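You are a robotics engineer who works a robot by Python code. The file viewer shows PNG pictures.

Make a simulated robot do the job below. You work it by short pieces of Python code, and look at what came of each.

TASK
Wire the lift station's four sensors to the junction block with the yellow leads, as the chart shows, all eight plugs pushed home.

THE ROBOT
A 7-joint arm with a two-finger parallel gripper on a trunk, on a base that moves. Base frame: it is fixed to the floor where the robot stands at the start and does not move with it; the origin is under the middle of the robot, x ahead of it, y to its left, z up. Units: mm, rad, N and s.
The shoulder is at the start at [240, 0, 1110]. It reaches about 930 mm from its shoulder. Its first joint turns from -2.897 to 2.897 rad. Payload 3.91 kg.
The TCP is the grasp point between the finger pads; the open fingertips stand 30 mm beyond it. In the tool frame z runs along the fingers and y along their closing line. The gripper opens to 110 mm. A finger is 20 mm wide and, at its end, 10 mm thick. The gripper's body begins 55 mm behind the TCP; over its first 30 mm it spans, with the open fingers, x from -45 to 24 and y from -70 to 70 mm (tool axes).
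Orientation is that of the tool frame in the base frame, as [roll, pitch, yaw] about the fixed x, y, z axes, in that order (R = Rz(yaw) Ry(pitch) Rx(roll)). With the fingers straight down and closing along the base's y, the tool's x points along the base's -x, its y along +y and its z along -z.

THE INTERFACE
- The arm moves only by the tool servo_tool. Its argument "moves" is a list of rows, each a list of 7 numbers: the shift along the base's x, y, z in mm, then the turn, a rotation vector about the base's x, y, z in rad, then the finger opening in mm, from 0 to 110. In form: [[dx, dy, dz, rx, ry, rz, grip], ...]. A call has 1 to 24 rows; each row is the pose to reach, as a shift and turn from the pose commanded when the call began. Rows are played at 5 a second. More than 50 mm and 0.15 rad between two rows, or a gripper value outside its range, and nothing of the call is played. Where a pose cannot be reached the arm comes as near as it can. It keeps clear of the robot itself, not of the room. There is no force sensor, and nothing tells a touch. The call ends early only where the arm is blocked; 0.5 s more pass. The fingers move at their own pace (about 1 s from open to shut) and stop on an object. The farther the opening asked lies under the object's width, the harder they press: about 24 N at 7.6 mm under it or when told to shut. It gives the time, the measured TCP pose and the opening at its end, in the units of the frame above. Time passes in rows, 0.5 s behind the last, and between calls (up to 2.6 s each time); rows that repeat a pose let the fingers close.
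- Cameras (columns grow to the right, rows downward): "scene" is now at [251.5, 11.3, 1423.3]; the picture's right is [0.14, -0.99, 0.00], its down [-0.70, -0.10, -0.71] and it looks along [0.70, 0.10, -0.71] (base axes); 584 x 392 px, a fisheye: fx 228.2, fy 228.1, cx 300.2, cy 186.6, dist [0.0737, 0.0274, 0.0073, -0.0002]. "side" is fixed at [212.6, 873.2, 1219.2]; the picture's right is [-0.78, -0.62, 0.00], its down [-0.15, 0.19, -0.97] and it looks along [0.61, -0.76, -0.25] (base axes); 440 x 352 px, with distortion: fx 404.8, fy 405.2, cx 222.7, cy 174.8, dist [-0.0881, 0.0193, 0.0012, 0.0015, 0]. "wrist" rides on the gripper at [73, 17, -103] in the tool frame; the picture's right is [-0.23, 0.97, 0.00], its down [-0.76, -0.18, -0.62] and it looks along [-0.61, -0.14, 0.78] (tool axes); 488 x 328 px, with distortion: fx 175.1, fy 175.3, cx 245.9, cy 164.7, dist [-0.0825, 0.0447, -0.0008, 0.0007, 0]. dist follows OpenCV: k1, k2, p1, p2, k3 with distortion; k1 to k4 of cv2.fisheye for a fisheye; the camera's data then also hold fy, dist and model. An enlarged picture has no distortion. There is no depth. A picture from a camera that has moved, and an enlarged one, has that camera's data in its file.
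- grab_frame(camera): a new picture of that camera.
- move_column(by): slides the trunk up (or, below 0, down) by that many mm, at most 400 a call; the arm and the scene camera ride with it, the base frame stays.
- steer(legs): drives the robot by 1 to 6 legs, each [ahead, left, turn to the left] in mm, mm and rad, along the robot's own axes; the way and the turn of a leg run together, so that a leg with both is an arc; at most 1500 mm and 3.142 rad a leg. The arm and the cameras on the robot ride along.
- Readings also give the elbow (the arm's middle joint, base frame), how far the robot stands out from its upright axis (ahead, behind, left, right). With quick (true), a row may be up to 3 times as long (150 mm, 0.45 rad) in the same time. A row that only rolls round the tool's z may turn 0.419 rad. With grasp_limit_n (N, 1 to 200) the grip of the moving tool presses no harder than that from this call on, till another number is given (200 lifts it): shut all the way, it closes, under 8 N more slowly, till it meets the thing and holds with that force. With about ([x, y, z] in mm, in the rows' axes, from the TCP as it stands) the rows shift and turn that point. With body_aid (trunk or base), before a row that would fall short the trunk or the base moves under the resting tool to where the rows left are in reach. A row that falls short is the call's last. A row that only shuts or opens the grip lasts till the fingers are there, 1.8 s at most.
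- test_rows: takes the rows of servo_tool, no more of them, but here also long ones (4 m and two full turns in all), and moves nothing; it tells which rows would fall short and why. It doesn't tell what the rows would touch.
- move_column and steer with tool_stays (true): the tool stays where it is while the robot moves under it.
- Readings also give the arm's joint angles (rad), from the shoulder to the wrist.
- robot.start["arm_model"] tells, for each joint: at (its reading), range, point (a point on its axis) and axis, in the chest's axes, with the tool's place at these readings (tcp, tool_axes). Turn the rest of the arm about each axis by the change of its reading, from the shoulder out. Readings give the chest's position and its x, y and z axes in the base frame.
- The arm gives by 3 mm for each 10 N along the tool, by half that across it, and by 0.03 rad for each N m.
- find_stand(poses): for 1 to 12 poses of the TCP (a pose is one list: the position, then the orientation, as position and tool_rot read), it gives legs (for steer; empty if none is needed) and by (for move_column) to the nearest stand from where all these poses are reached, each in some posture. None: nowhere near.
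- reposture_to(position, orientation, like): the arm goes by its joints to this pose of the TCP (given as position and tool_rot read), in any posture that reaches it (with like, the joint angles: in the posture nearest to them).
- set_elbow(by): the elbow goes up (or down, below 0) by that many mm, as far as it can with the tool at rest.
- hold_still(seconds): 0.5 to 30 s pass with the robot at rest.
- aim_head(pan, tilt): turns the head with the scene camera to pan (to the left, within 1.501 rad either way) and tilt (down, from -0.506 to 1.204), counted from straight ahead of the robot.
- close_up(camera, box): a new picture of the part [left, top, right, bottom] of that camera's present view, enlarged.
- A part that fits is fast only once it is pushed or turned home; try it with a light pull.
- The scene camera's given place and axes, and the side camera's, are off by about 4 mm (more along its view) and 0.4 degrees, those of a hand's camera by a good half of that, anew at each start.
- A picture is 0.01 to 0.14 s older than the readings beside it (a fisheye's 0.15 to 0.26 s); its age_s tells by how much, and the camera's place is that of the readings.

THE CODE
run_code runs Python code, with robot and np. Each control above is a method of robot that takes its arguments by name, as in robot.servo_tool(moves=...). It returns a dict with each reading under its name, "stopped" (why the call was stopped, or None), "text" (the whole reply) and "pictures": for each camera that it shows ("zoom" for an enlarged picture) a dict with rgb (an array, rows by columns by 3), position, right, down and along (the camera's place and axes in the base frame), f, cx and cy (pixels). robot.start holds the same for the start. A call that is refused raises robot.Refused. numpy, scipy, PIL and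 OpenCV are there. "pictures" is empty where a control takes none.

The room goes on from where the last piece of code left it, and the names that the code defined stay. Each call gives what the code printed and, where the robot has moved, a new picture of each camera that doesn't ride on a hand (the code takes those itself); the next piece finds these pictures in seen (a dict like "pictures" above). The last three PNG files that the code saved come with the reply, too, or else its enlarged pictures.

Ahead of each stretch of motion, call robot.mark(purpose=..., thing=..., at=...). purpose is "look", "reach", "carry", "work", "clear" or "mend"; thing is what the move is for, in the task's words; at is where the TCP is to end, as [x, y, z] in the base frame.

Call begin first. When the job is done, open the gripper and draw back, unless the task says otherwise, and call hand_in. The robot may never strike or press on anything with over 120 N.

Request:
begin()

```text
The code runs in /workdir/runs/start0.
t: 0.0
position: [546.7, 96.9, 1190.3]
tool_rot: [3.14, 0.0, 3.141]
grip_width: 109.8
joint angles: [0.86, 1.941, -0.93, 2.063, -0.909, 1.897, -1.703]
elbow: [475.9, -231.0, 1263.2]
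trunk travel left (down, up): [-625.0, 57.0]
robot x, y, heading: [1.4, 2.8, 0.003]
stands out: [592.0, 340.0, 340.0, 340.0]
chest position: [140.4, -0.8, 1110.6]
chest axes: [[1.0, 0.0, 0.0], [0.0, 1.0, 0.0], [0.0, 0.0, 1.0]]
head pan, tilt: [0.138, 0.784]
at 0 s; pictures: scene, side
```

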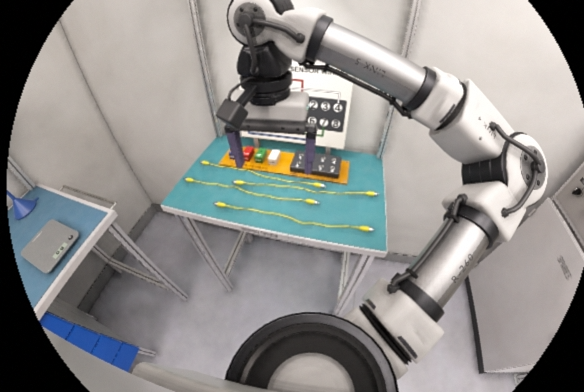

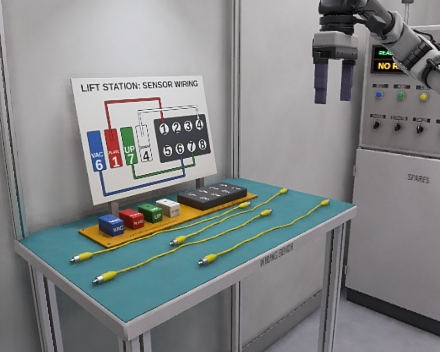

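```python
print({k:(v if k not in('pictures',) else list(v.keys())) for k,v in robot.start.items()})
for k,p in robot.start['pictures'].items():
    print(k,{a:b for a,b in p.items() if a!='rgb'})
r1=robot.close_up(camera='side',box=[60,65,220,210])
r2=robot.close_up(camera='side',box=[70,170,260,260])
r3=robot.close_up(camera='scene',box=[170,130,390,250])
print(r3['text'])
print({a:b for a,b in r3['pictures']['zoom'].items() if a!='rgb'}, r3['pictures']['zoom']['rgb'].shape)
```

```text
{'stopped': None, 'text': 't: 0.0\nposition: [546.7, 96.9, 1190.3]\ntool_rot: [3.14, 0.0, 3.141]\ngrip_width: 109.8\njoint angles: [0.86, 1.941, -0.93, 2.063, -0.909, 1.897, -1.703]\nelbow: [475.9, -231.0, 1263.2]\ntrunk travel left (down, up): [-625.0, 57.0]\nrobot x, y, heading: [1.4, 2.8, 0.003]\nstands out: [592.0, 340.0, 340.0, 340.0]\nchest position: [140.4, -0.8, 1110.6]\nchest axes: [[1.0, 0.0, 0.0], [0.0, 1.0, 0.0], [0.0, 0.0, 1.0]]\nhead pan, tilt: [0.138, 0.784]', 't': 0.0, 'position': [546.7, 96.9, 1190.3], 'tool_rot': [3.14, 0.0, 3.141], 'grip_width': 109.8, 'joint angles': [0.86, 1.941, -0.93, 2.063, -0.909, 1.897, -1.703], 'elbow': [475.9, -231.0, 1263.2], 'trunk travel left (down, up)': [-625.0, 57.0], 'robot x, y, heading': [1.4, 2.8, 0.003], 'stands out': [592.0, 340.0, 340.0, 340.0], 'chest position': [140.4, -0.8, 1110.6], 'chest axes': [[1.0, 0.0, 0.0], [0.0, 1.0, 0.0], [0.0, 0.0, 1.0]], 'head pan, tilt': [0.138, 0.784], 'pictures': ['scene', 'wrist', 'side'], 'arm_model': {'at': [0.86097, 1.94028, -0.93009, 2.06246, -0.90984, 1.89682, -1.70292], 'range': [[-2.86234, 2.86234], [-1.15192, 2.16421], [-2.56563, 2.56563], [0.03491, 2.56563], [-2.86234, 2.86234], [-2.00713, 2.00713], [-3.00197, 3.00197]], 'point': [[100.0, 0.0, 100.0], [100.0, 0.0, 0.0], [165.6, -76.4,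 39.0], [335.2, -230.4, 149.7], [376.3, -132.8, 207.2], [407.0, 97.0, 285.7], [407.0, 97.0, 215.7]], 'axis': [[0.0, 0.0, -1.0], [-0.7585, -0.6517, 0.0], [0.6077, -0.7073, 0.3612], [-0.6421, -0.1699, 0.7475], [0.1251, 0.9388, 0.3208], [-0.9912, 0.1322, -0.0003], [0.0004, 0.0006, -1.0]], 'slides': [False, False, False, False, False, False, False], 'tcp': [407.0, 97.1, 80.7], 'tool_axes': [[-1.0, 0.0005, -0.0004], [0.0005, 1.0, 0.0006], [0.0004, 0.0006, -1.0]]}}
scene {'position': array([ 251.5,   11.3, 1423.3]), 'right': array([ 0.1371, -0.9906,  0.    ]), 'down': array([-0.6987, -0.0967, -0.7089]), 'along': array([ 0.7022,  0.0972, -0.7053]), 'f': 228.2, 'cx': 300.2, 'cy': 186.6, 'fy': 228.1, 'dist': array([ 0.0737,  0.0274,  0.0073, -0.0002]), 'model': 'fisheye', 'age_s': 0.221}
wrist {'position': array([ 474.4,  114.1, 1293.5]), 'right': array([2.269e-01, 9.739e-01, 4.000e-04]), 'down': array([ 0.7609, -0.1776,  0.6242]), 'along': array([ 0.6079, -0.1413, -0.7813]), 'f': 175.1, 'cx': 245.9, 'cy': 164.7, 'fy': 175.3, 'dist': array([-0.0825,  0.0447, -0.0008,  0.0007,  0.    ]), 'model': 'radial', 'age_s': 0.099}
side {'position': array([ 212.6,  873.2, 1219.2]), 'right': array([-0.781 , -0.6246,  0.    ]), 'down': array([-0.1538,  0.1924, -0.9692]), 'along': array([ 0.6053, -0.7569, -0.2463]), 'f': 404.8, 'cx': 222.7, 'cy': 174.8, 'fy': 405.2, 'dist': array([-0.0881,  0.0193,  0.0012,  0.0015,  0.    ]), 'model': 'radial', 'age_s': 0.129}
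2.43 times; it has an f, cx and cy of its own
{'position': array([ 251.5,   11.3, 1423.3]), 'right': array([ 0.1371, -0.9906,  0.    ]), 'down': array([-0.6987, -0.0967, -0.7089]), 'along': array([ 0.7022,  0.0972, -0.7053]), 'f': 554.7, 'cx': 352.0, 'cy': 282.3, 'age_s': 0.221} (584, 584, 3)
at 0 s; pictures: 002_zoom.png, 003_zoom.png, 004_zoom.png
```

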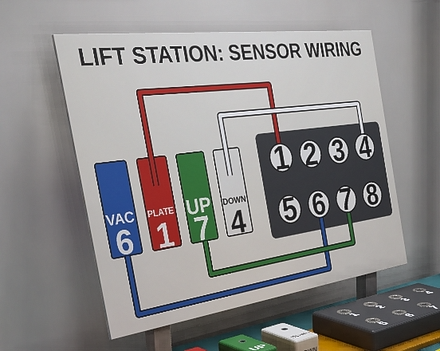

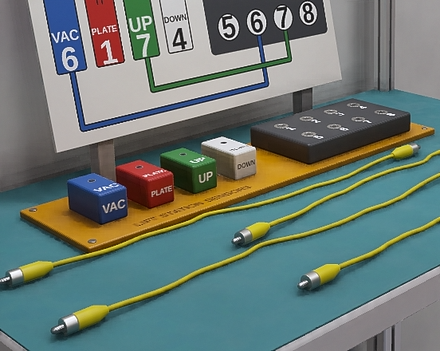

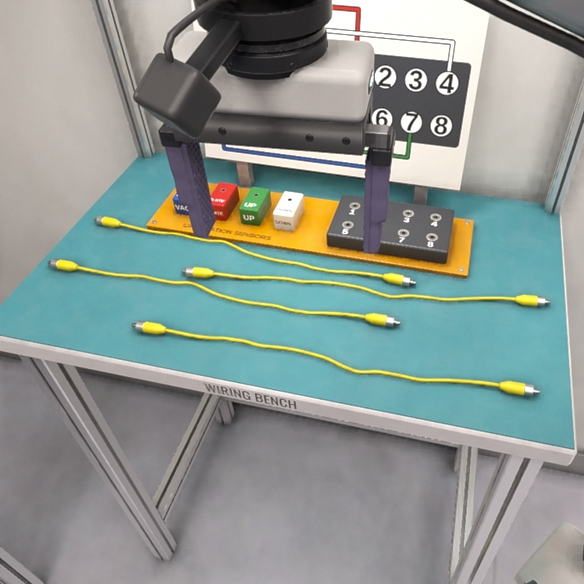

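```python
import cv2, numpy as np
from PIL import Image
from scipy.spatial.transform import Rotation as Rot
Z={}
def zoom(name,cam,box):
    r=robot.close_up(camera=cam,box=box); p=r['pictures']['zoom']; Z[name]=p
    print(name,p['rgb'].shape,p['f'],p['cx'],p['cy'])
    return p
def save(p,name,s=1):
    im=Image.fromarray(p['rgb'] if isinstance(p,dict) else p)
    if s!=1: im=im.resize((int(im.width*s),int(im.height*s)),Image.BICUBIC)
    im.save(name)
a=zoom('s_sens','side',[92,190,182,250]); save(a,'a.png',2)
b=zoom('s_blk','side',[170,170,260,230]); save(b,'b.png',2)
c=zoom('s_plug','side',[60,240,130,295]); save(c,'c.png',2)
```

```text
s_sens (351, 440, 3) 1942.5 635.5 -43.5
s_blk (351, 440, 3) 1973.5 257.7 52.1
s_plug (351, 440, 3) 2432.7 1001.1 -390.5
at 0 s; pictures: a.png, b.png, c.png
```

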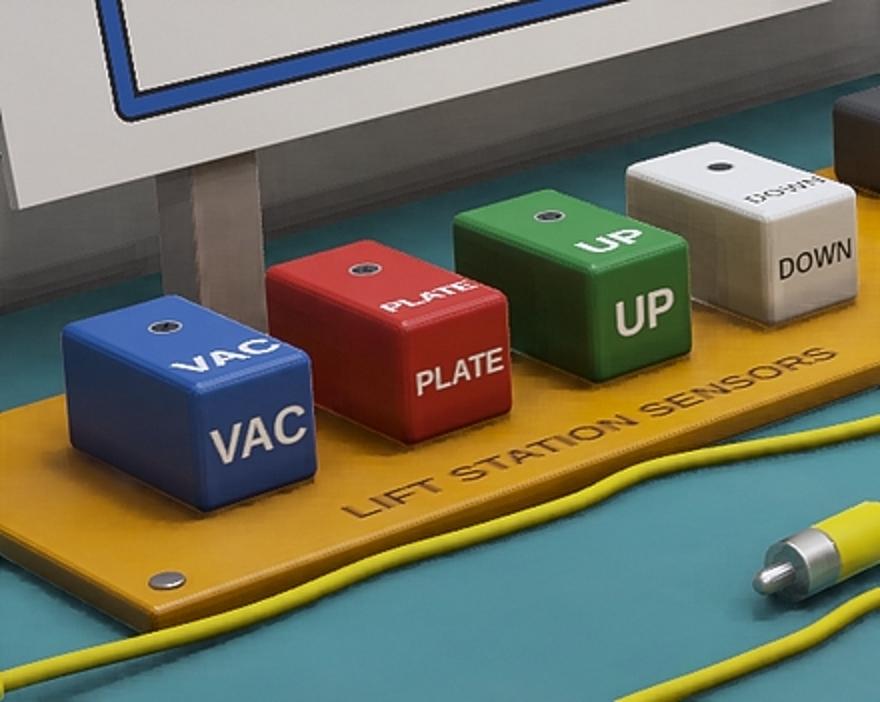

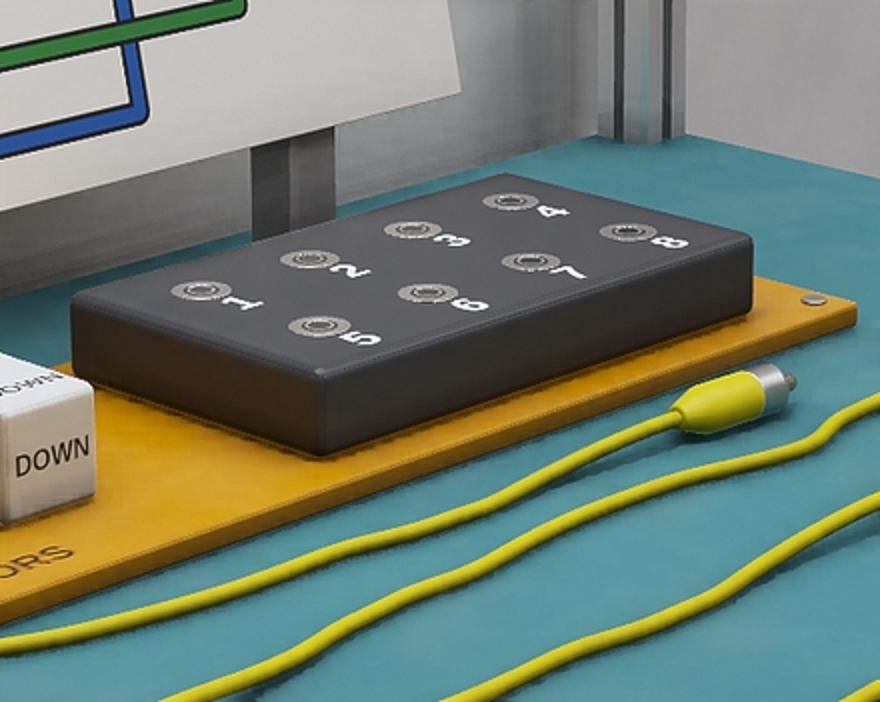

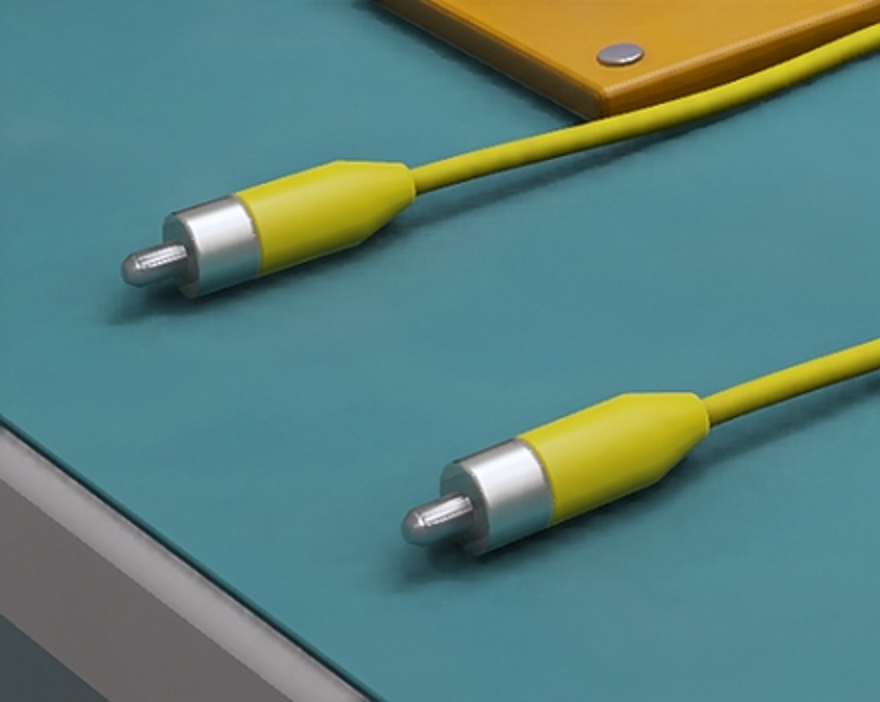

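```python
a=zoom('c_sens','scene',[215,130,305,200]); save(a,'a.png',1.6)
b=zoom('c_blk','scene',[280,135,370,205]); save(b,'b.png',1.6)
w=robot.grab_frame(camera='wrist')['pictures']['wrist']; W0=w; save(w,'c.png',2)
```

```text
c_sens (584, 584, 3) 1407.2 553.8 433.0
c_blk (584, 584, 3) 1433.0 128.6 400.7
at 0 s; pictures: a.png, b.png, c.png
```

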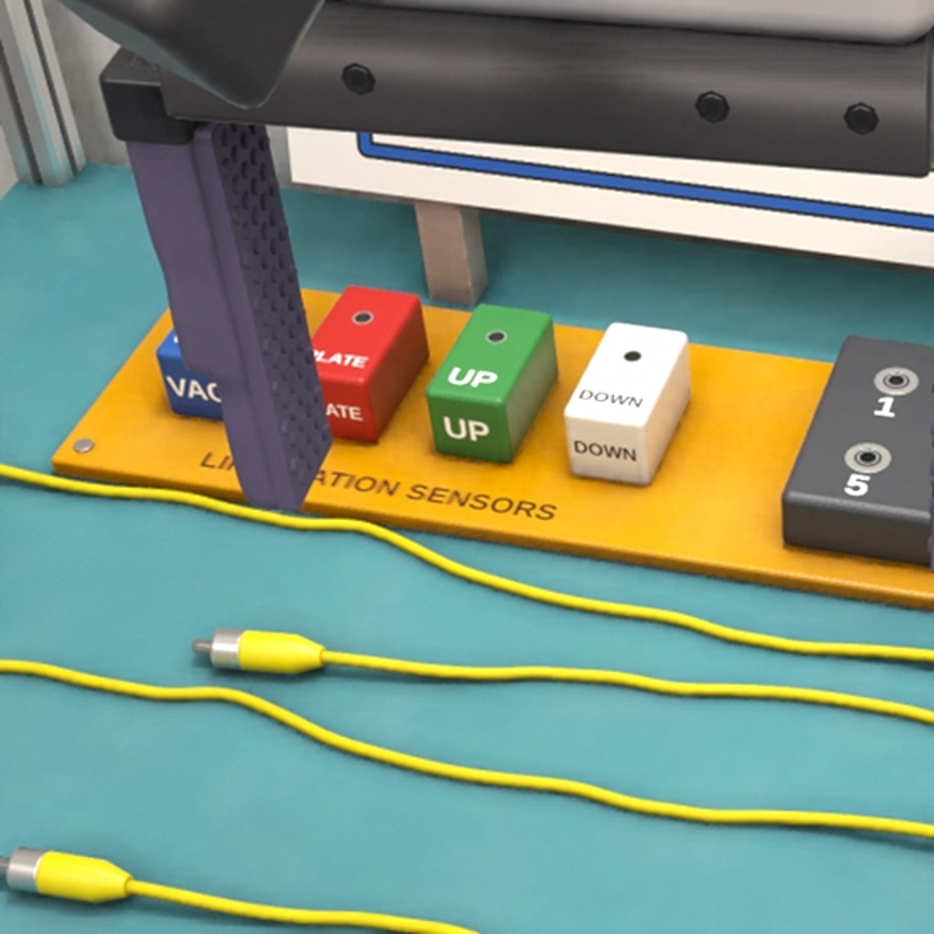

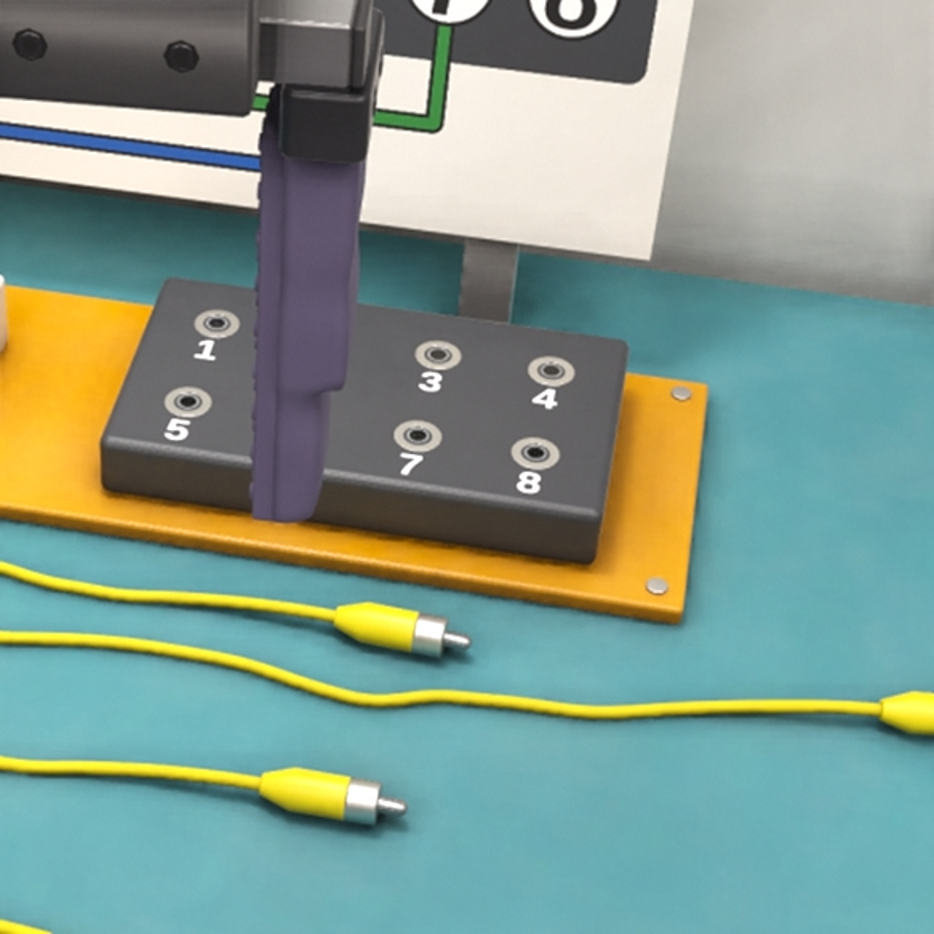

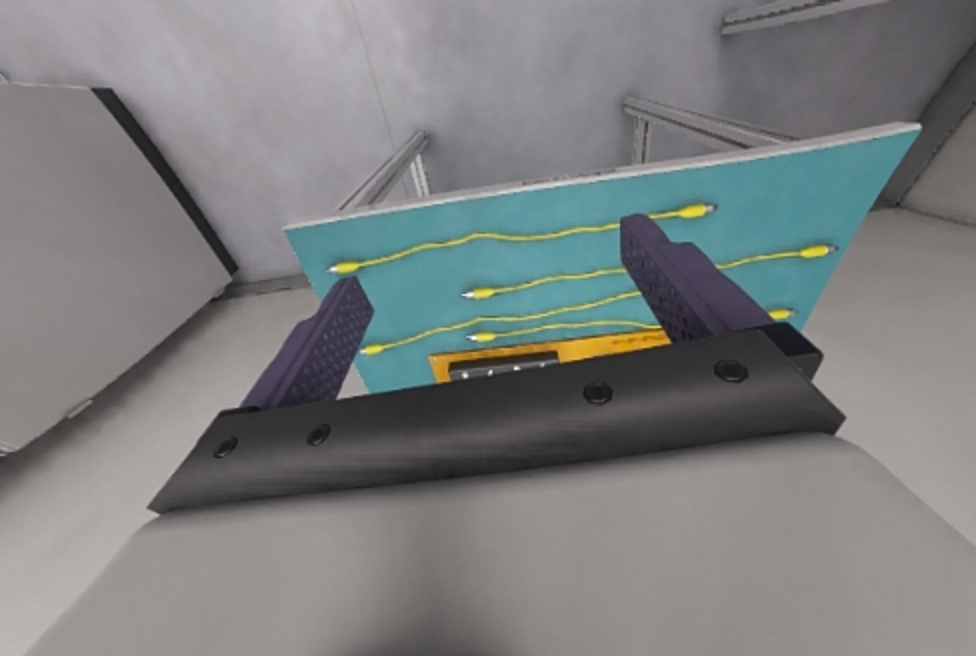

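```python
def camR(p): return np.array([p['right'],p['down'],p['along']],float)
def ray(p,uv,s=1):
    u=(uv[0]+0.5)/s-0.5; v=(uv[1]+0.5)/s-0.5
    fy=p.get('fy',p['f'])
    if p.get('dist') is not None:
        K=np.array([[p['f'],0,p['cx']],[0,fy,p['cy']],[0,0,1.]])
        pts=np.array([[[u,v]]],float)
        if p['model']=='fisheye': x,y=cv2.fisheye.undistortPoints(pts,K,np.array(p['dist']))[0,0]
        else: x,y=cv2.undistortPointsIter(pts,K,np.array(p['dist']),None,None,(3,100,1e-9))[0,0]
    else: x=(u-p['cx'])/p['f']; y=(v-p['cy'])/fy
    d=camR(p).T@np.array([x,y,1.]); return np.array(p['position'],float),d/np.linalg.norm(d)
def proj(p,X,s=1):
    X=np.atleast_2d(np.array(X,float)); c=(X-p['position'])@camR(p).T
    fy=p.get('fy',p['f'])
    if p.get('dist') is not None:
        K=np.array([[p['f'],0,p['cx']],[0,fy,p['cy']],[0,0,1.]])
        if p['model']=='fisheye': uv=cv2.fisheye.projectPoints(c[None],np.zeros(3),np.zeros(3),K,np.array(p['dist']))[0].reshape(-1,2)
        else: uv=cv2.projectPoints(c,np.zeros(3),np.zeros(3),K,np.array(p['dist']))[0].reshape(-1,2)
    else: uv=np.c_[p['f']*c[:,0]/c[:,2]+p['cx'],fy*c[:,1]/c[:,2]+p['cy']]
    return np.squeeze((uv+0.5)*s-0.5)
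def tri(rays):
    A=np.zeros((3,3));b=np.zeros(3)
    for o,d in rays:
        M=np.eye(3)-np.outer(d,d);A+=M;b+=M@o
    X=np.linalg.solve(A,b)
    return X,[round(float(np.linalg.norm(np.cross(X-o,d))),2) for o,d in rays]
def onz(r,z):
    o,d=r; return o+d*(z-o[2])/d[2]
np.set_printoptions(precision=2,suppress=True,linewidth=150)
S={'VAC':('s_sens',(165,326)),'PLATE':('s_sens',(365,269)),'UP':('s_sens',(549,216)),'DOWN':('s_sens',(719,166)),
'1':('s_blk',(201,290)),'2':('s_blk',(309,259)),'3':('s_blk',(412,230)),'4':('s_blk',(510,201)),'5':('s_blk',(318,326)),'6':('s_blk',(428,293)),'7':('s_blk',(531,261)),'8':('s_blk',(628,231))}
C={'PLATE':('c_sens',(362,317)),'UP':('c_sens',(496,337)),'DOWN':('c_sens',(632,356)),'1':('c_blk',(217,323)),'3':('c_blk',(438,354)),'4':('c_blk',(551,370)),'5':('c_blk',(188,401)),'7':('c_blk',(418,435)),'8':('c_blk',(535,452))}
for k in C:
    print(k,*tri([ray(Z[S[k][0]],S[k][1],2),ray(Z[C[k][0]],C[k][1],1.6)]))
a=zoom('c_L','scene',[175,145,255,225]); save(a,'a.png',1.6)
b=zoom('c_R','scene',[300,165,385,250]); save(b,'b.png',1.6)
c=zoom('s_R','side',[235,175,335,235]); save(c,'c.png',2)
```

```text
PLATE [943.26 313.76 904.92] [2.06, 2.06]
UP [938.89 258.93 904.49] [1.62, 1.62]
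DOWN [934.48 204.21 904.52] [1.34, 1.34]
1 [942.42 102.63 897.82] [1.06, 1.06]
3 [935.67  18.89 897.46] [0.85, 0.85]
4 [932.02 -22.96 897.61] [0.6, 0.6]
5 [895.09 106.87 897.6 ] [1.04, 1.04]
7 [887.66  22.88 897.67] [0.75, 0.75]
8 [884.19 -18.81 897.7 ] [0.58, 0.58]
c_L (584, 584, 3) 1463.2 876.6 303.1
c_R (584, 584, 3) 1481.6 1.3 146.9
s_R (351, 440, 3) 1767.7 -53.7 42.8
at 0 s; pictures: a.png, b.png, c.png
```

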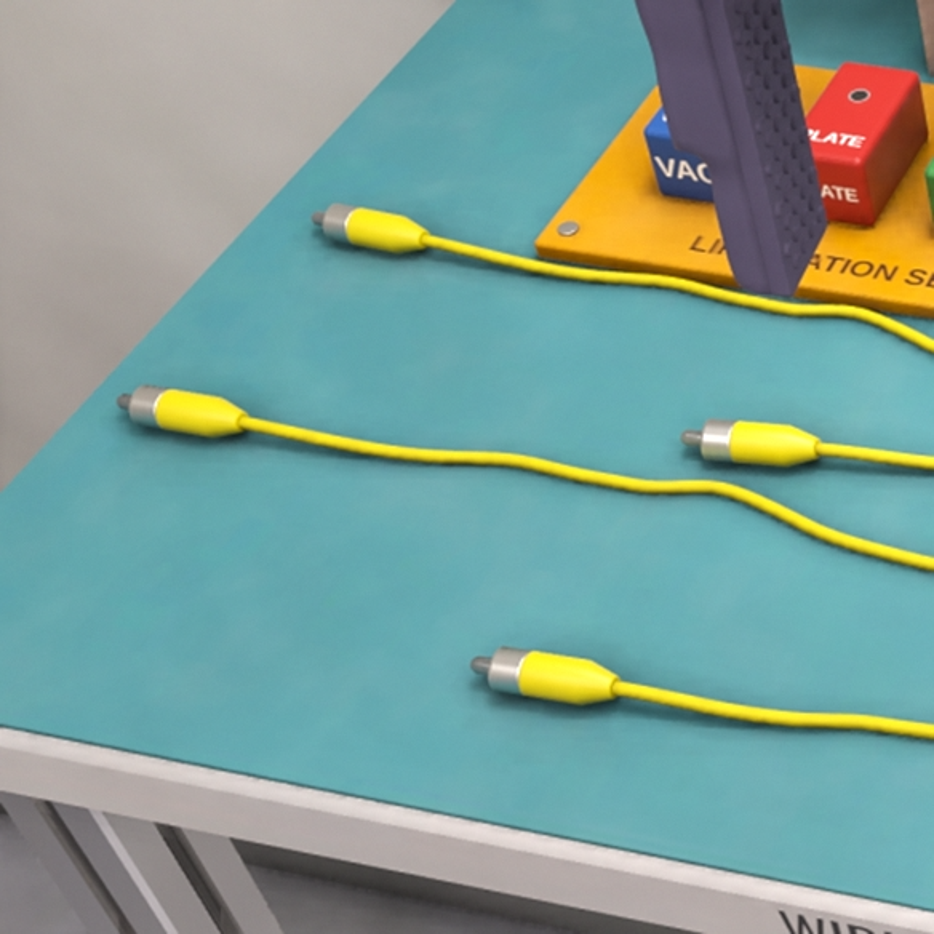

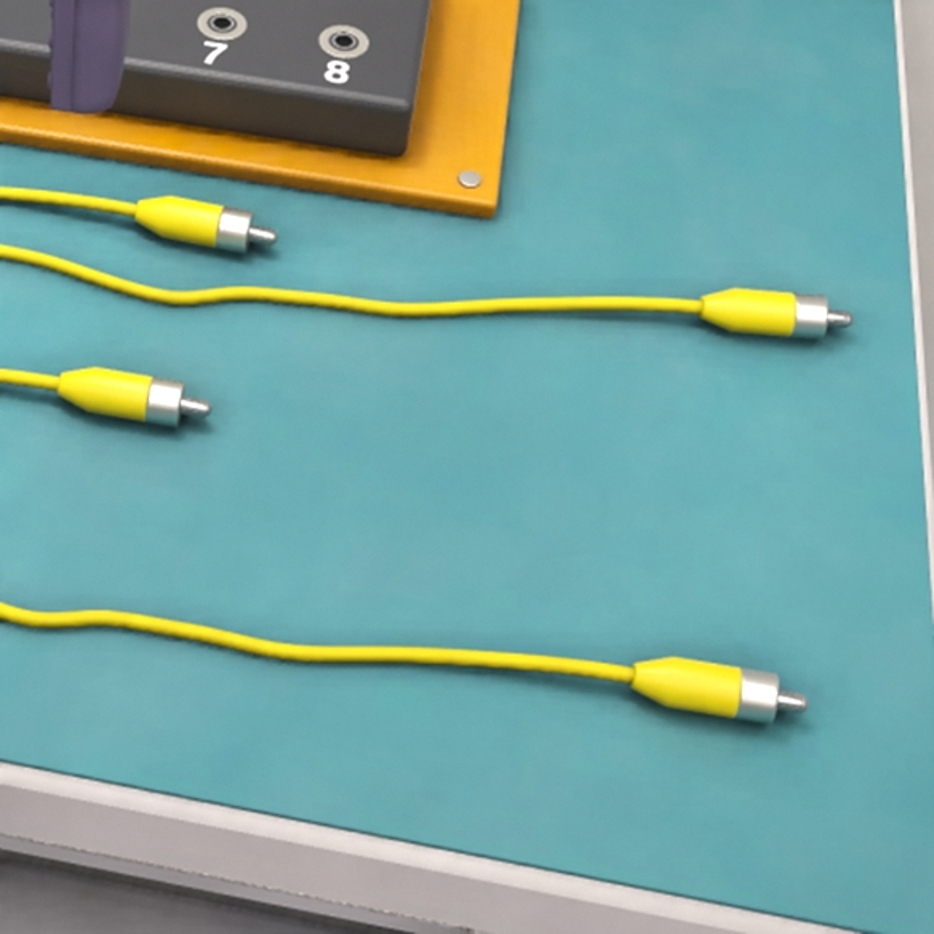

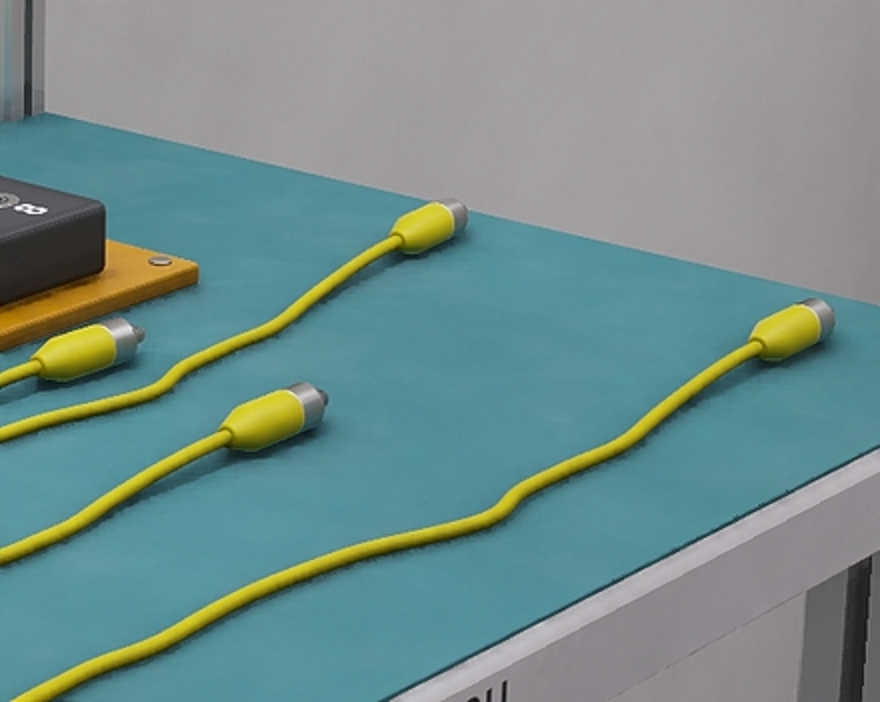

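```python
def T(*obs):
    return tri([ray(Z[n] if isinstance(n,str) else n,uv,s) for n,uv,s in obs])
print('A L tip',*T(('c_L',(312,218),1.6),('s_plug',(123,270),2)))
print('A L rear',*T(('c_L',(428,240),1.6),('s_plug',(414,181),2)))
print('C L tip',*T(('c_L',(118,402),1.6),('s_plug',(403,530),2)))
print('C L rear',*T(('c_L',(245,422),1.6),('s_plug',(708,412),2)))
print('B L tip',*T(('c_L',(682,437),1.6),('s_sens',(754,585),2)))
print('A R rear',*T(('c_R',(135,209),1.6),('s_R',(37,367),2)))
print('C R rear',*T(('c_R',(59,382),1.6),('s_R',(226,437),2)))
print('B R rear',*T(('c_R',(701,304),1.6),('s_R',(397,240),2)))
print('D R rear',*T(('c_R',(633,675),1.6),('s_R',(757,347),2)))
print('screw L',*T(('c_L',(568,229),1.6),('s_plug',(620,53),2)))
print('screw R',*T(('c_R',(470,178),1.6),('s_R',(160,261),2)))
print('plate corner L bottom',*T(('c_L',(535,257),1.6),('s_plug',(603,120),2)))
print('plate corner R bottom',*T(('c_R',(495,217),1.6),('s_R',(199,284),2)))
print('chart BR',*T(('c_blk',(650,259),1.6),('s_blk',(461,92),2)))
print('chart BL',*T(('c_sens',(291,182),1.6),('s_sens',(17,208),2)))
a=zoom('s_all','side',[0,60,360,350]); save(a,'a.png',2)
b=zoom('c_all','scene',[150,50,400,270]); save(b,'b.png',1.6)
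```

```text
A L tip [881.29 511.52 872.94] [2.15, 2.15]
A L rear [875.42 463.27 872.13] [2.37, 2.37]
C L tip [776.46 530.97 872.84] [1.95, 1.95]
C L rear [772.38 482.39 872.74] [2.47, 2.47]
B L tip [788.87 333.6  871.27] [1.2, 1.2]
A R rear [819.18  45.09 870.61] [0.73, 0.73]
C R rear [739.63  61.03 870.33] [0.53, 0.53]
B R rear [ 801.61 -139.14  870.52] [0.03, 0.03]
D R rear [ 655.07 -110.57  869.73] [0.51, 0.51]
screw L [887.87 413.58 873.57] [1.86, 1.86]
screw R [849.3  -65.57 871.67] [0.21, 0.21]
plate corner L bottom [878.22 424.28 867.28] [1.45, 1.45]
plate corner R bottom [839.99 -75.09 863.27] [0.41, 0.41]
chart BR [978.48 -56.34 917.74] [0.56, 0.56]
chart BL [1012.39  362.97  918.77] [1.87, 1.87]
s_all (351, 440, 3) 470.8 271.9 138.4
c_all (584, 584, 3) 441.9 360.0 361.7
at 0 s; pictures: a.png, b.png
```

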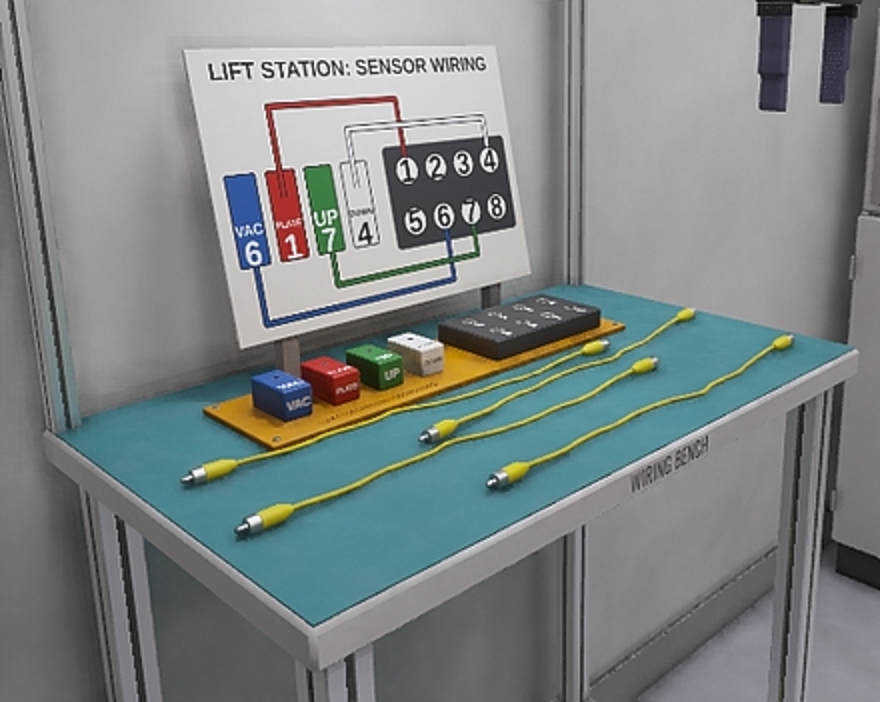

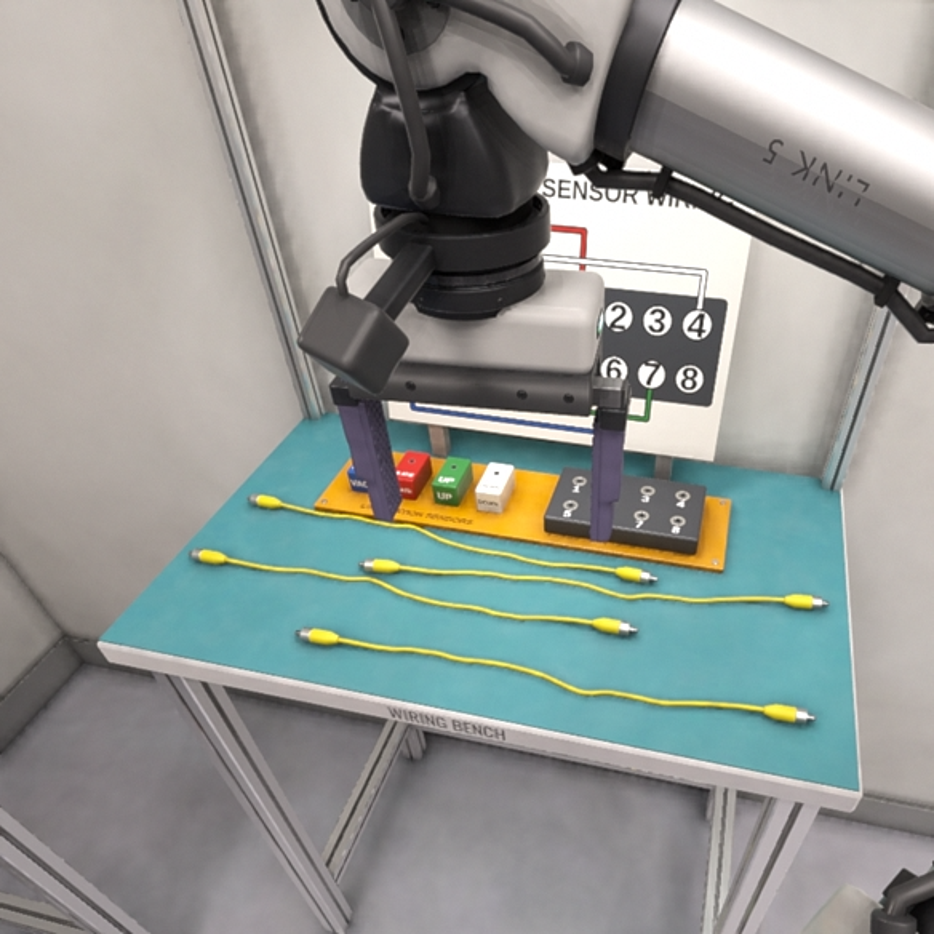

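```python
from scipy.optimize import least_squares
AM=robot.start['arm_model']
q0=np.array(AM['at']); RNG=np.array(AM['range']); PT=np.array(AM['point']); AX=np.array(AM['axis']); AX/=np.linalg.norm(AX,axis=1)[:,None]
TCP0=np.array(AM['tcp']); R0=np.array(AM['tool_axes']).T
def fk(q,chest=np.array([140.4,-0.8,1110.6]),yaw=0):
    R=np.eye(3); t=np.zeros(3); pts=[]
    for i in range(7):
        pts.append(R@PT[i]+t)
        Ri=Rot.from_rotvec(AX[i]*(q[i]-q0[i])).as_matrix()
        t=R@(PT[i]-Ri@PT[i])+t; R=R@Ri
    Y=Rot.from_euler('z',yaw).as_matrix()
    return Y@(R@TCP0+t)+chest,Y@R@R0,np.array(pts)@Y.T+chest
def ik(p,R,qi,chest,yaw=0,w=0.0):
    def f(q):
        P,RR,_=fk(q,chest,yaw)
        return np.r_[(P-p)/100,Rot.from_matrix(RR@R.T).as_rotvec(),1e-3*(q-qi)]
    s=least_squares(f,np.clip(qi,RNG[:,0]+1e-3,RNG[:,1]-1e-3),bounds=(RNG[:,0],RNG[:,1]))
    return s.x,np.linalg.norm(s.fun[:6])
def Rpick(d,al):
    d=np.array([d[0],d[1],0.]);d/=np.linalg.norm(d);u=np.array([0,0,1.])
    z=d*np.sin(al)-u*np.cos(al); x=d*np.cos(al)+u*np.sin(al)
    return np.c_[x,np.cross(z,x),z]
def Rins(az,al):
    # az: heading in which the fingers point (0 = +x); plug upright
    h=np.array([np.cos(az),np.sin(az),0]);u=np.array([0,0,1.])
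    z=h*np.cos(al)-u*np.sin(al); x=-h*np.sin(al)-u*np.cos(al)
    return np.c_[x,np.cross(z,x),z]
# closed-form style scan over the elbow circle
def scan(p,R,chest,yaw=0,n=12):
    out=[]
    rng=np.random.default_rng(0)
    for j3 in np.linspace(-1.5,1.5,7):
        for j7 in (-2,2):
            qi=np.array([0,1.4,j3,1.4,0,0.9,j7])
            def f(q):
                P,RR,_=fk(q,chest,yaw)
                return np.r_[(P-p)/100,Rot.from_matrix(RR@R.T).as_rotvec(),0.3*(q[2]-j3)]
            s=least_squares(f,qi)
            q=(s.x+np.pi)%(2*np.pi)-np.pi
            if s.cost<1e-6:
                if q[5]<0: q[5]*=-1; q[4]+=np.pi; q[6]+=np.pi; q=(q+np.pi)%(2*np.pi)-np.pi
                out.append(q);break
    return out
al=np.radians(43)
ch=np.array([220,130,1110.])
for nm,p,R in [('pickL A',[878,470,893],Rpick([0.12,1],al)),('pickL B',[787,290,893],Rpick([0.08,1],al)),
   ('insDOWN -30',[915,215,940],Rins(np.radians(-30),al)),('insVAC -30',[928,380,940],Rins(np.radians(-30),al)),
   ('pickR A',[819,45,893],Rpick([-0.1,-1],al)),('pickR B',[802,-139,893],Rpick([0,-1],al)),
   ('ins1 +30',[922,90,935],Rins(np.radians(30),al)),('ins4 +30',[912,-35,935],Rins(np.radians(30),al))]:
    print(nm)
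    for q in scan(np.array(p,float),R,ch): print('   ',q,'elbow',fk(q,ch)[2][3].round())
```

```text
pickL A
    [ 0.38  1.35 -1.5   1.47 -1.48  0.93 -0.48] elbow [ 660.   31. 1034.]
    [ 0.25  0.98 -1.    1.47 -1.9   1.32 -0.53] elbow [627.  83. 924.]
    [ 2.46 -2.12 -0.5   1.47  1.55  0.99 -2.11] elbow [ 581.  322. 1271.]
    [-0.36  0.72  0.    1.47 -2.48  1.74 -0.83] elbow [567. 222. 863.]
    [-0.69  0.78  0.5   1.47 -2.78  1.86 -1.03] elbow [543. 291. 875.]
    [-0.96  0.98  1.    1.47  3.09  1.9  -1.33] elbow [521. 366. 924.]
    [-1.09  1.35  1.5   1.47  2.54  1.77 -1.72] elbow [ 513.  427. 1034.]
pickL B
    [ 0.94  1.2  -1.5   1.95 -1.5   1.12 -0.58] elbow [ 546. -122.  984.]
    [ 0.74  0.69 -1.    1.95 -1.86  1.66 -0.64] elbow [521. -12. 845.]
    [ 0.37  0.5  -0.5   1.95 -2.08  1.92 -0.75] elbow [511.  74. 808.]
    [-0.05  0.45  0.    1.95 -2.26  2.07 -0.87] elbow [507. 138. 801.]
    [-0.46  0.5   0.5   1.95 -2.48  2.21 -1.03] elbow [506. 203. 808.]
    [-0.83  0.69  1.    1.95 -2.88  2.34 -1.36] elbow [507. 290. 845.]
    [-1.03  1.2   1.5   1.95  2.54  2.24 -2.08] elbow [522. 402. 984.]
insDOWN -30
    [ 0.59  1.38 -1.5   1.84 -2.57  1.79 -1.53] elbow [ 634.  -37. 1043.]
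    [ 0.4   0.87 -1.    1.84  3.14  1.94 -2.06] elbow [596.  44. 893.]
    [ 0.06  0.65 -0.5   1.84  2.78  1.88 -2.4 ] elbow [563. 132. 842.]
    [-0.33  0.59  0.    1.84  2.54  1.77 -2.61] elbow [537. 205. 831.]
    [-0.72  0.65  0.5   1.84  2.34  1.62 -2.79] elbow [513. 278. 842.]
    [-1.07  0.87  1.    1.84  2.11  1.37 -2.99] elbow [485. 368. 893.]
    [-1.25  1.38  1.5   1.84  1.79  0.87  3.08] elbow [ 465.  455. 1043.]
insVAC -30
    [ 0.14  1.44 -1.5   1.48 -2.52  1.82 -1.42] elbow [ 678.  114. 1064.]
    [ 0.01  1.05 -1.    1.48 -3.1   1.95 -1.82] elbow [642. 157. 947.]
    [-0.27  0.84 -0.5   1.48  2.73  1.89 -2.14] elbow [594. 222. 893.]
    [-0.6   0.78  0.    1.48  2.41  1.76 -2.36] elbow [550. 286. 878.]
    [-0.93  0.84  0.5   1.48  2.12  1.57 -2.51] elbow [507. 351. 893.]
    [-1.2   1.05  1.    1.48  1.8   1.29 -2.63] elbow [464. 419. 947.]
    [-1.34  1.44  1.5   1.48  1.35  0.88 -2.63] elbow [ 437.  469. 1064.]
pickR A
    [ 0.77  1.29 -1.5   1.73 -2.32  2.3   2.4 ] elbow [ 594.  -85. 1012.]
    [ 0.6   0.84 -1.    1.73  3.06  2.48  1.75] elbow [568.  -3. 883.]
    [ 0.27  0.63 -0.5   1.73  2.48  2.37  1.32] elbow [553.  83. 837.]
    [-0.11  0.58  0.    1.73  2.16  2.21  1.12] elbow [544. 154. 827.]
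    [-0.48  0.63  0.5   1.73  1.91  2.01  1.01] elbow [538. 225. 838.]
    [-0.81  0.84  1.    1.73  1.64  1.72  0.94] elbow [535. 312. 883.]
    [-0.98  1.29  1.5   1.73  1.22  1.25  1.01] elbow [ 543.  398. 1012.]
pickR B
    [ 1.17  1.27 -1.5   1.8  -2.55  2.07  1.94] elbow [ 487. -173. 1005.]
    [ 0.99  0.8  -1.    1.8   3.02  2.19  1.37] elbow [494. -80. 872.]
    [ 0.65  0.59 -0.5   1.8   2.6   2.09  1.04] elbow [511.   6. 829.]
    [0.26 0.54 0.   1.8  2.35 1.96 0.85] elbow [528.  74. 819.]
    [-0.13  0.59  0.5   1.8   2.14  1.79  0.71] elbow [547. 142. 829.]
    [-0.47  0.8   1.    1.8   1.89  1.52  0.59] elbow [575. 225. 872.]
    [-0.65  1.27  1.5   1.8   1.5   1.03  0.52] elbow [ 616.  309. 1005.]
ins1 +30
    [ 1.17  1.36 -1.5   1.86 -1.9   0.89 -2.95] elbow [ 490. -180. 1036.]
    [ 0.98  0.85 -1.    1.86 -2.19  1.37  3.06] elbow [502. -88. 886.]
    [ 0.63  0.63 -0.5   1.86 -2.41  1.61  2.85] elbow [520.   4. 837.]
    [ 0.24  0.57  0.    1.86 -2.6   1.74  2.67] elbow [537.  77. 826.]
    [-2.51 -2.36  0.5   1.86  1.56  0.26  0.76] elbow [ 552.  -20. 1343.]
    [-0.5   0.85  1.    1.86  3.13  1.89  2.12] elbow [581. 240. 886.]
    [-0.69  1.36  1.5   1.86  2.59  1.73  1.6 ] elbow [ 614.  327. 1036.]
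ins4 +30
    [ 1.34  1.39 -1.5   1.72 -1.59  0.86  2.94] elbow [ 435. -207. 1046.]
    [ 2.93 -2.05 -1.    1.72  1.94  1.31  1.03] elbow [ 648.  172. 1258.]
    [ 0.85  0.7  -0.5   1.72 -2.23  1.61  2.66] elbow [501. -51. 855.]
    [ 0.48  0.64  0.    1.72 -2.46  1.78  2.49] elbow [536.  18. 843.]
    [ 0.11  0.7   0.5   1.73 -2.72  1.91  2.28] elbow [573.  86. 855.]
    [-0.22  0.92  1.    1.73 -3.12  1.98  1.95] elbow [617. 165. 907.]
    [-0.38  1.38  1.5   1.73  2.56  1.84  1.45] elbow [ 662.  230. 1046.]
at 0 s; pictures: none, as the robot has not moved
```

```python
def wrap(q): return (q+np.pi)%(2*np.pi)-np.pi
def ikj3(p,R,chest,j3,yaw=0):
    best=None
    for qi in ([0.8*-np.sign(j3),1.6,j3,1.6,-2*-np.sign(j3),1.2,-1.0],[0.8*-np.sign(j3),1.6,j3,1.6,-1.5*-np.sign(j3),1.2,2.0]):
        def f(q):
            P,RR,_=fk(q,chest,yaw)
            return np.r_[(P-p)/100,Rot.from_matrix(RR@R.T).as_rotvec(),3*(q[2]-j3)]
        s=least_squares(f,np.array(qi,float),bounds=([-3,-1.2,-3,0,-9,-9,-9],[3,2.9,3,2.9,9,9,9]))
        if s.cost<1e-6:
            q=wrap(s.x)
            if q[5]<0: q[5]*=-1; q[4]+=np.pi; q[6]+=np.pi; q=wrap(q)
            return q
POSES=[('pickL A',[878,470,893],Rpick([0.12,1],al)),('pickL B',[787,290,893],Rpick([0.08,1],al)),('pickL D',[680,320,893],Rpick([0.08,1],al)),
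   ('insDOWN -30',[915,215,940],Rins(np.radians(-30),al)),('insVAC -30',[928,380,940],Rins(np.radians(-30),al)),
   ('insDOWN 0',[912,204,940],Rins(np.radians(0),al)),('insVAC 0',[925,368,940],Rins(np.radians(0),al)),
   ('pickR A',[819,45,893],Rpick([-0.1,-1],al)),('pickR B',[802,-139,893],Rpick([0,-1],al)),('pickR D',[655,-110,893],Rpick([0,-1],al)),
   ('ins1 +30',[922,90,935],Rins(np.radians(30),al)),('ins4 +30',[912,-35,935],Rins(np.radians(30),al)),
   ('ins1 0',[920,103,935],Rins(np.radians(0),al)),('ins4 0',[910,-23,935],Rins(np.radians(0),al))]
ch=np.array([200,180,1160.])
for nm,p,R in POSES:
    print(nm)
    for j3 in (-1.7,-2.1,-2.45):
        q=ikj3(np.array(p,float),R,ch,j3)
        if q is not None: print('   ',q,'elbow',fk(q,ch)[2][3].round())
```

```text
pickL A
    [ 0.45  1.42 -1.7   1.42 -1.25  0.78 -0.69] elbow [ 634.   56. 1101.]
    [ 0.35  1.74 -2.1   1.41 -0.57  0.51 -1.03] elbow [ 647.   87. 1202.]
    [ 0.17  1.93 -2.45  1.41  0.22  0.47 -1.58] elbow [ 645.  142. 1263.]
pickL B
    [ 1.01  1.34 -1.7   1.85 -1.3   0.94 -0.83] elbow [ 515.  -98. 1073.]
    [ 0.85  1.82 -2.1   1.85 -0.55  0.52 -1.28] elbow [ 556.  -65. 1233.]
    [ 0.61  2.08 -2.45  1.84  0.34  0.48 -2.  ] elbow [ 580.   10. 1313.]
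pickL D
    [ 1.19  1.11 -1.7   2.21 -1.65  1.08 -0.54] elbow [ 452. -105.  996.]
    [ 0.94  1.86 -2.1   2.21 -0.97  0.31 -0.86] elbow [ 531.  -85. 1246.]
    [ 0.64  2.19 -2.45  2.21  0.83  0.27 -2.49] elbow [ 562.   13. 1345.]
insDOWN -30
    [ 0.68  1.48 -1.7   1.8  -2.51  1.56 -1.44] elbow [ 600.  -18. 1122.]
    [ 0.53  1.92 -2.1   1.8  -2.19  1.22 -1.11] elbow [ 613.   32. 1266.]
    [ 0.31  2.15 -2.45  1.8  -2.02  0.96 -0.93] elbow [ 607.  106. 1336.]
insVAC -30
    [ 0.25  1.5  -1.7   1.5  -2.43  1.63 -1.33] elbow [ 656.  126. 1130.]
    [ 0.13  1.84 -2.1   1.5  -2.06  1.36 -1.1 ] elbow [ 653.  164. 1238.]
    [-0.05  2.04 -2.45  1.5  -1.81  1.11 -1.  ] elbow [ 632.  219. 1298.]
insDOWN 0
    [ 0.92  1.46 -1.7   1.92 -2.49  1.12 -1.91] elbow [ 544.  -83. 1114.]
    [ 0.75  1.95 -2.1   1.92 -2.41  0.78 -1.41] elbow [ 570.  -30. 1278.]
    [ 0.51  2.2  -2.45  1.92 -2.51  0.56 -1.  ] elbow [ 578.   51. 1351.]
insVAC 0
    [ 0.5   1.48 -1.7   1.74 -2.5   1.27 -1.71] elbow [ 631.   39. 1124.]
    [ 0.36  1.9  -2.1   1.74 -2.28  0.96 -1.35] elbow [ 635.   88. 1261.]
    [ 0.14  2.13 -2.45  1.74 -2.19  0.72 -1.1 ] elbow [ 619.  158. 1329.]
pickR A
    [ 0.82  1.39 -1.7   1.63 -2.24  2.05  2.41] elbow [ 566.  -55. 1091.]
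    [ 0.69  1.78 -2.1   1.63 -1.79  1.67  2.59] elbow [ 594.  -23. 1218.]
    [ 0.49  2.01 -2.45  1.63 -1.5   1.37  2.61] elbow [ 609.   42. 1289.]
pickR B
    [ 1.17  1.39 -1.7   1.63 -2.43  1.8   2.01] elbow [ 469. -132. 1091.]
    [ 1.04  1.78 -2.1   1.63 -2.02  1.47  2.26] elbow [ 506. -111. 1218.]
    [ 0.84  2.01 -2.45  1.63 -1.75  1.19  2.35] elbow [ 543.  -56. 1288.]
pickR D
    [ 1.55  1.17 -1.7   2.16 -2.67  2.06  1.96] elbow [ 342. -148. 1014.]
    [ 1.32  1.86 -2.1   2.16 -2.12  1.55  2.5 ] elbow [ 417. -151. 1246.]
    [ 1.03  2.17 -2.45  2.16 -1.93  1.19  2.69] elbow [ 480.  -75. 1342.]
ins1 +30
    [ 1.18  1.47 -1.7   1.71 -1.71  0.64 -3.12] elbow [ 468. -138. 1120.]
    [ 1.04  1.88 -2.1   1.71 -1.21  0.21  3.05] elbow [ 501. -106. 1253.]
    [ 0.83  2.11 -2.45  1.71  1.    0.15  1.09] elbow [ 534.  -44. 1321.]
ins4 +30
    [ 1.31  1.49 -1.7   1.53 -1.3   0.67  2.66] elbow [ 427. -157. 1125.]
    [ 1.19  1.83 -2.1   1.53 -0.51  0.37  2.21] elbow [ 459. -136. 1236.]
    [ 1.    2.04 -2.45  1.53  0.48  0.37  1.45] elbow [ 498.  -89. 1298.]
ins1 0
    [ 1.11  1.45 -1.7   1.87 -2.41  0.96 -2.11] elbow [ 490. -124. 1111.]
    [ 0.95  1.92 -2.1   1.87 -2.41  0.61 -1.58] elbow [ 526.  -81. 1268.]
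    [ 0.71  2.17 -2.45  1.87 -2.65  0.42 -1.04] elbow [ 551.   -7. 1341.]
ins4 0
    [ 1.31  1.46 -1.7   1.77 -2.21  0.77 -2.43] elbow [ 426. -156. 1117.]
    [ 1.16  1.9  -2.1   1.77 -2.26  0.4  -1.92] elbow [ 466. -126. 1259.]
    [ 0.94  2.13 -2.45  1.77 -2.85  0.21 -1.04] elbow [ 506.  -64. 1329.]
at 0 s; pictures: none, as the robot has not moved
```

```python
a=zoom('s_grip0','side',[290,20,380,110]); save(a,'a.png',2)
b=zoom('w_f0L','wrist',[140,125,210,185]); 
c=zoom('w_f0R','wrist',[295,95,365,160]); 
im=np.hstack([b['rgb'],c['rgb']]); save(im,'b.png',1.5)
sc=robot.start['pictures']['scene']; save(sc,'c.png',2)
print(onz(ray(sc,(117,209)),864),onz(ray(sc,(117,209)),750),onz(ray(sc,(187,298)),0),onz(ray(sc,(130,350)),300),onz(ray(sc,(226,290)),0),onz(ray(sc,(480,370)),0))
print('bench corners',onz(ray(Z['c_all'],(102,641),1.6),864),onz(ray(Z['c_all'],(857,790),1.6),864))
```

```text
s_grip0 (351, 440, 3) 1514.8 -208.1 594.1
w_f0L (327, 488, 3) 931.0 629.6 216.5
w_f0R (327, 488, 3) 853.7 -176.4 350.4
[598.6  744.83 864.  ] [669.35 894.34 750.  ] [557.86 791.5    0.  ] [165.43 817.64 300.  ] [669.99 550.4    0.  ] [  305.03 -1043.34     0.  ]
bench corners [651.59 560.25 864.  ] [ 585.88 -186.92  864.  ]
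at 0 s; pictures: a.png, b.png, c.png
```

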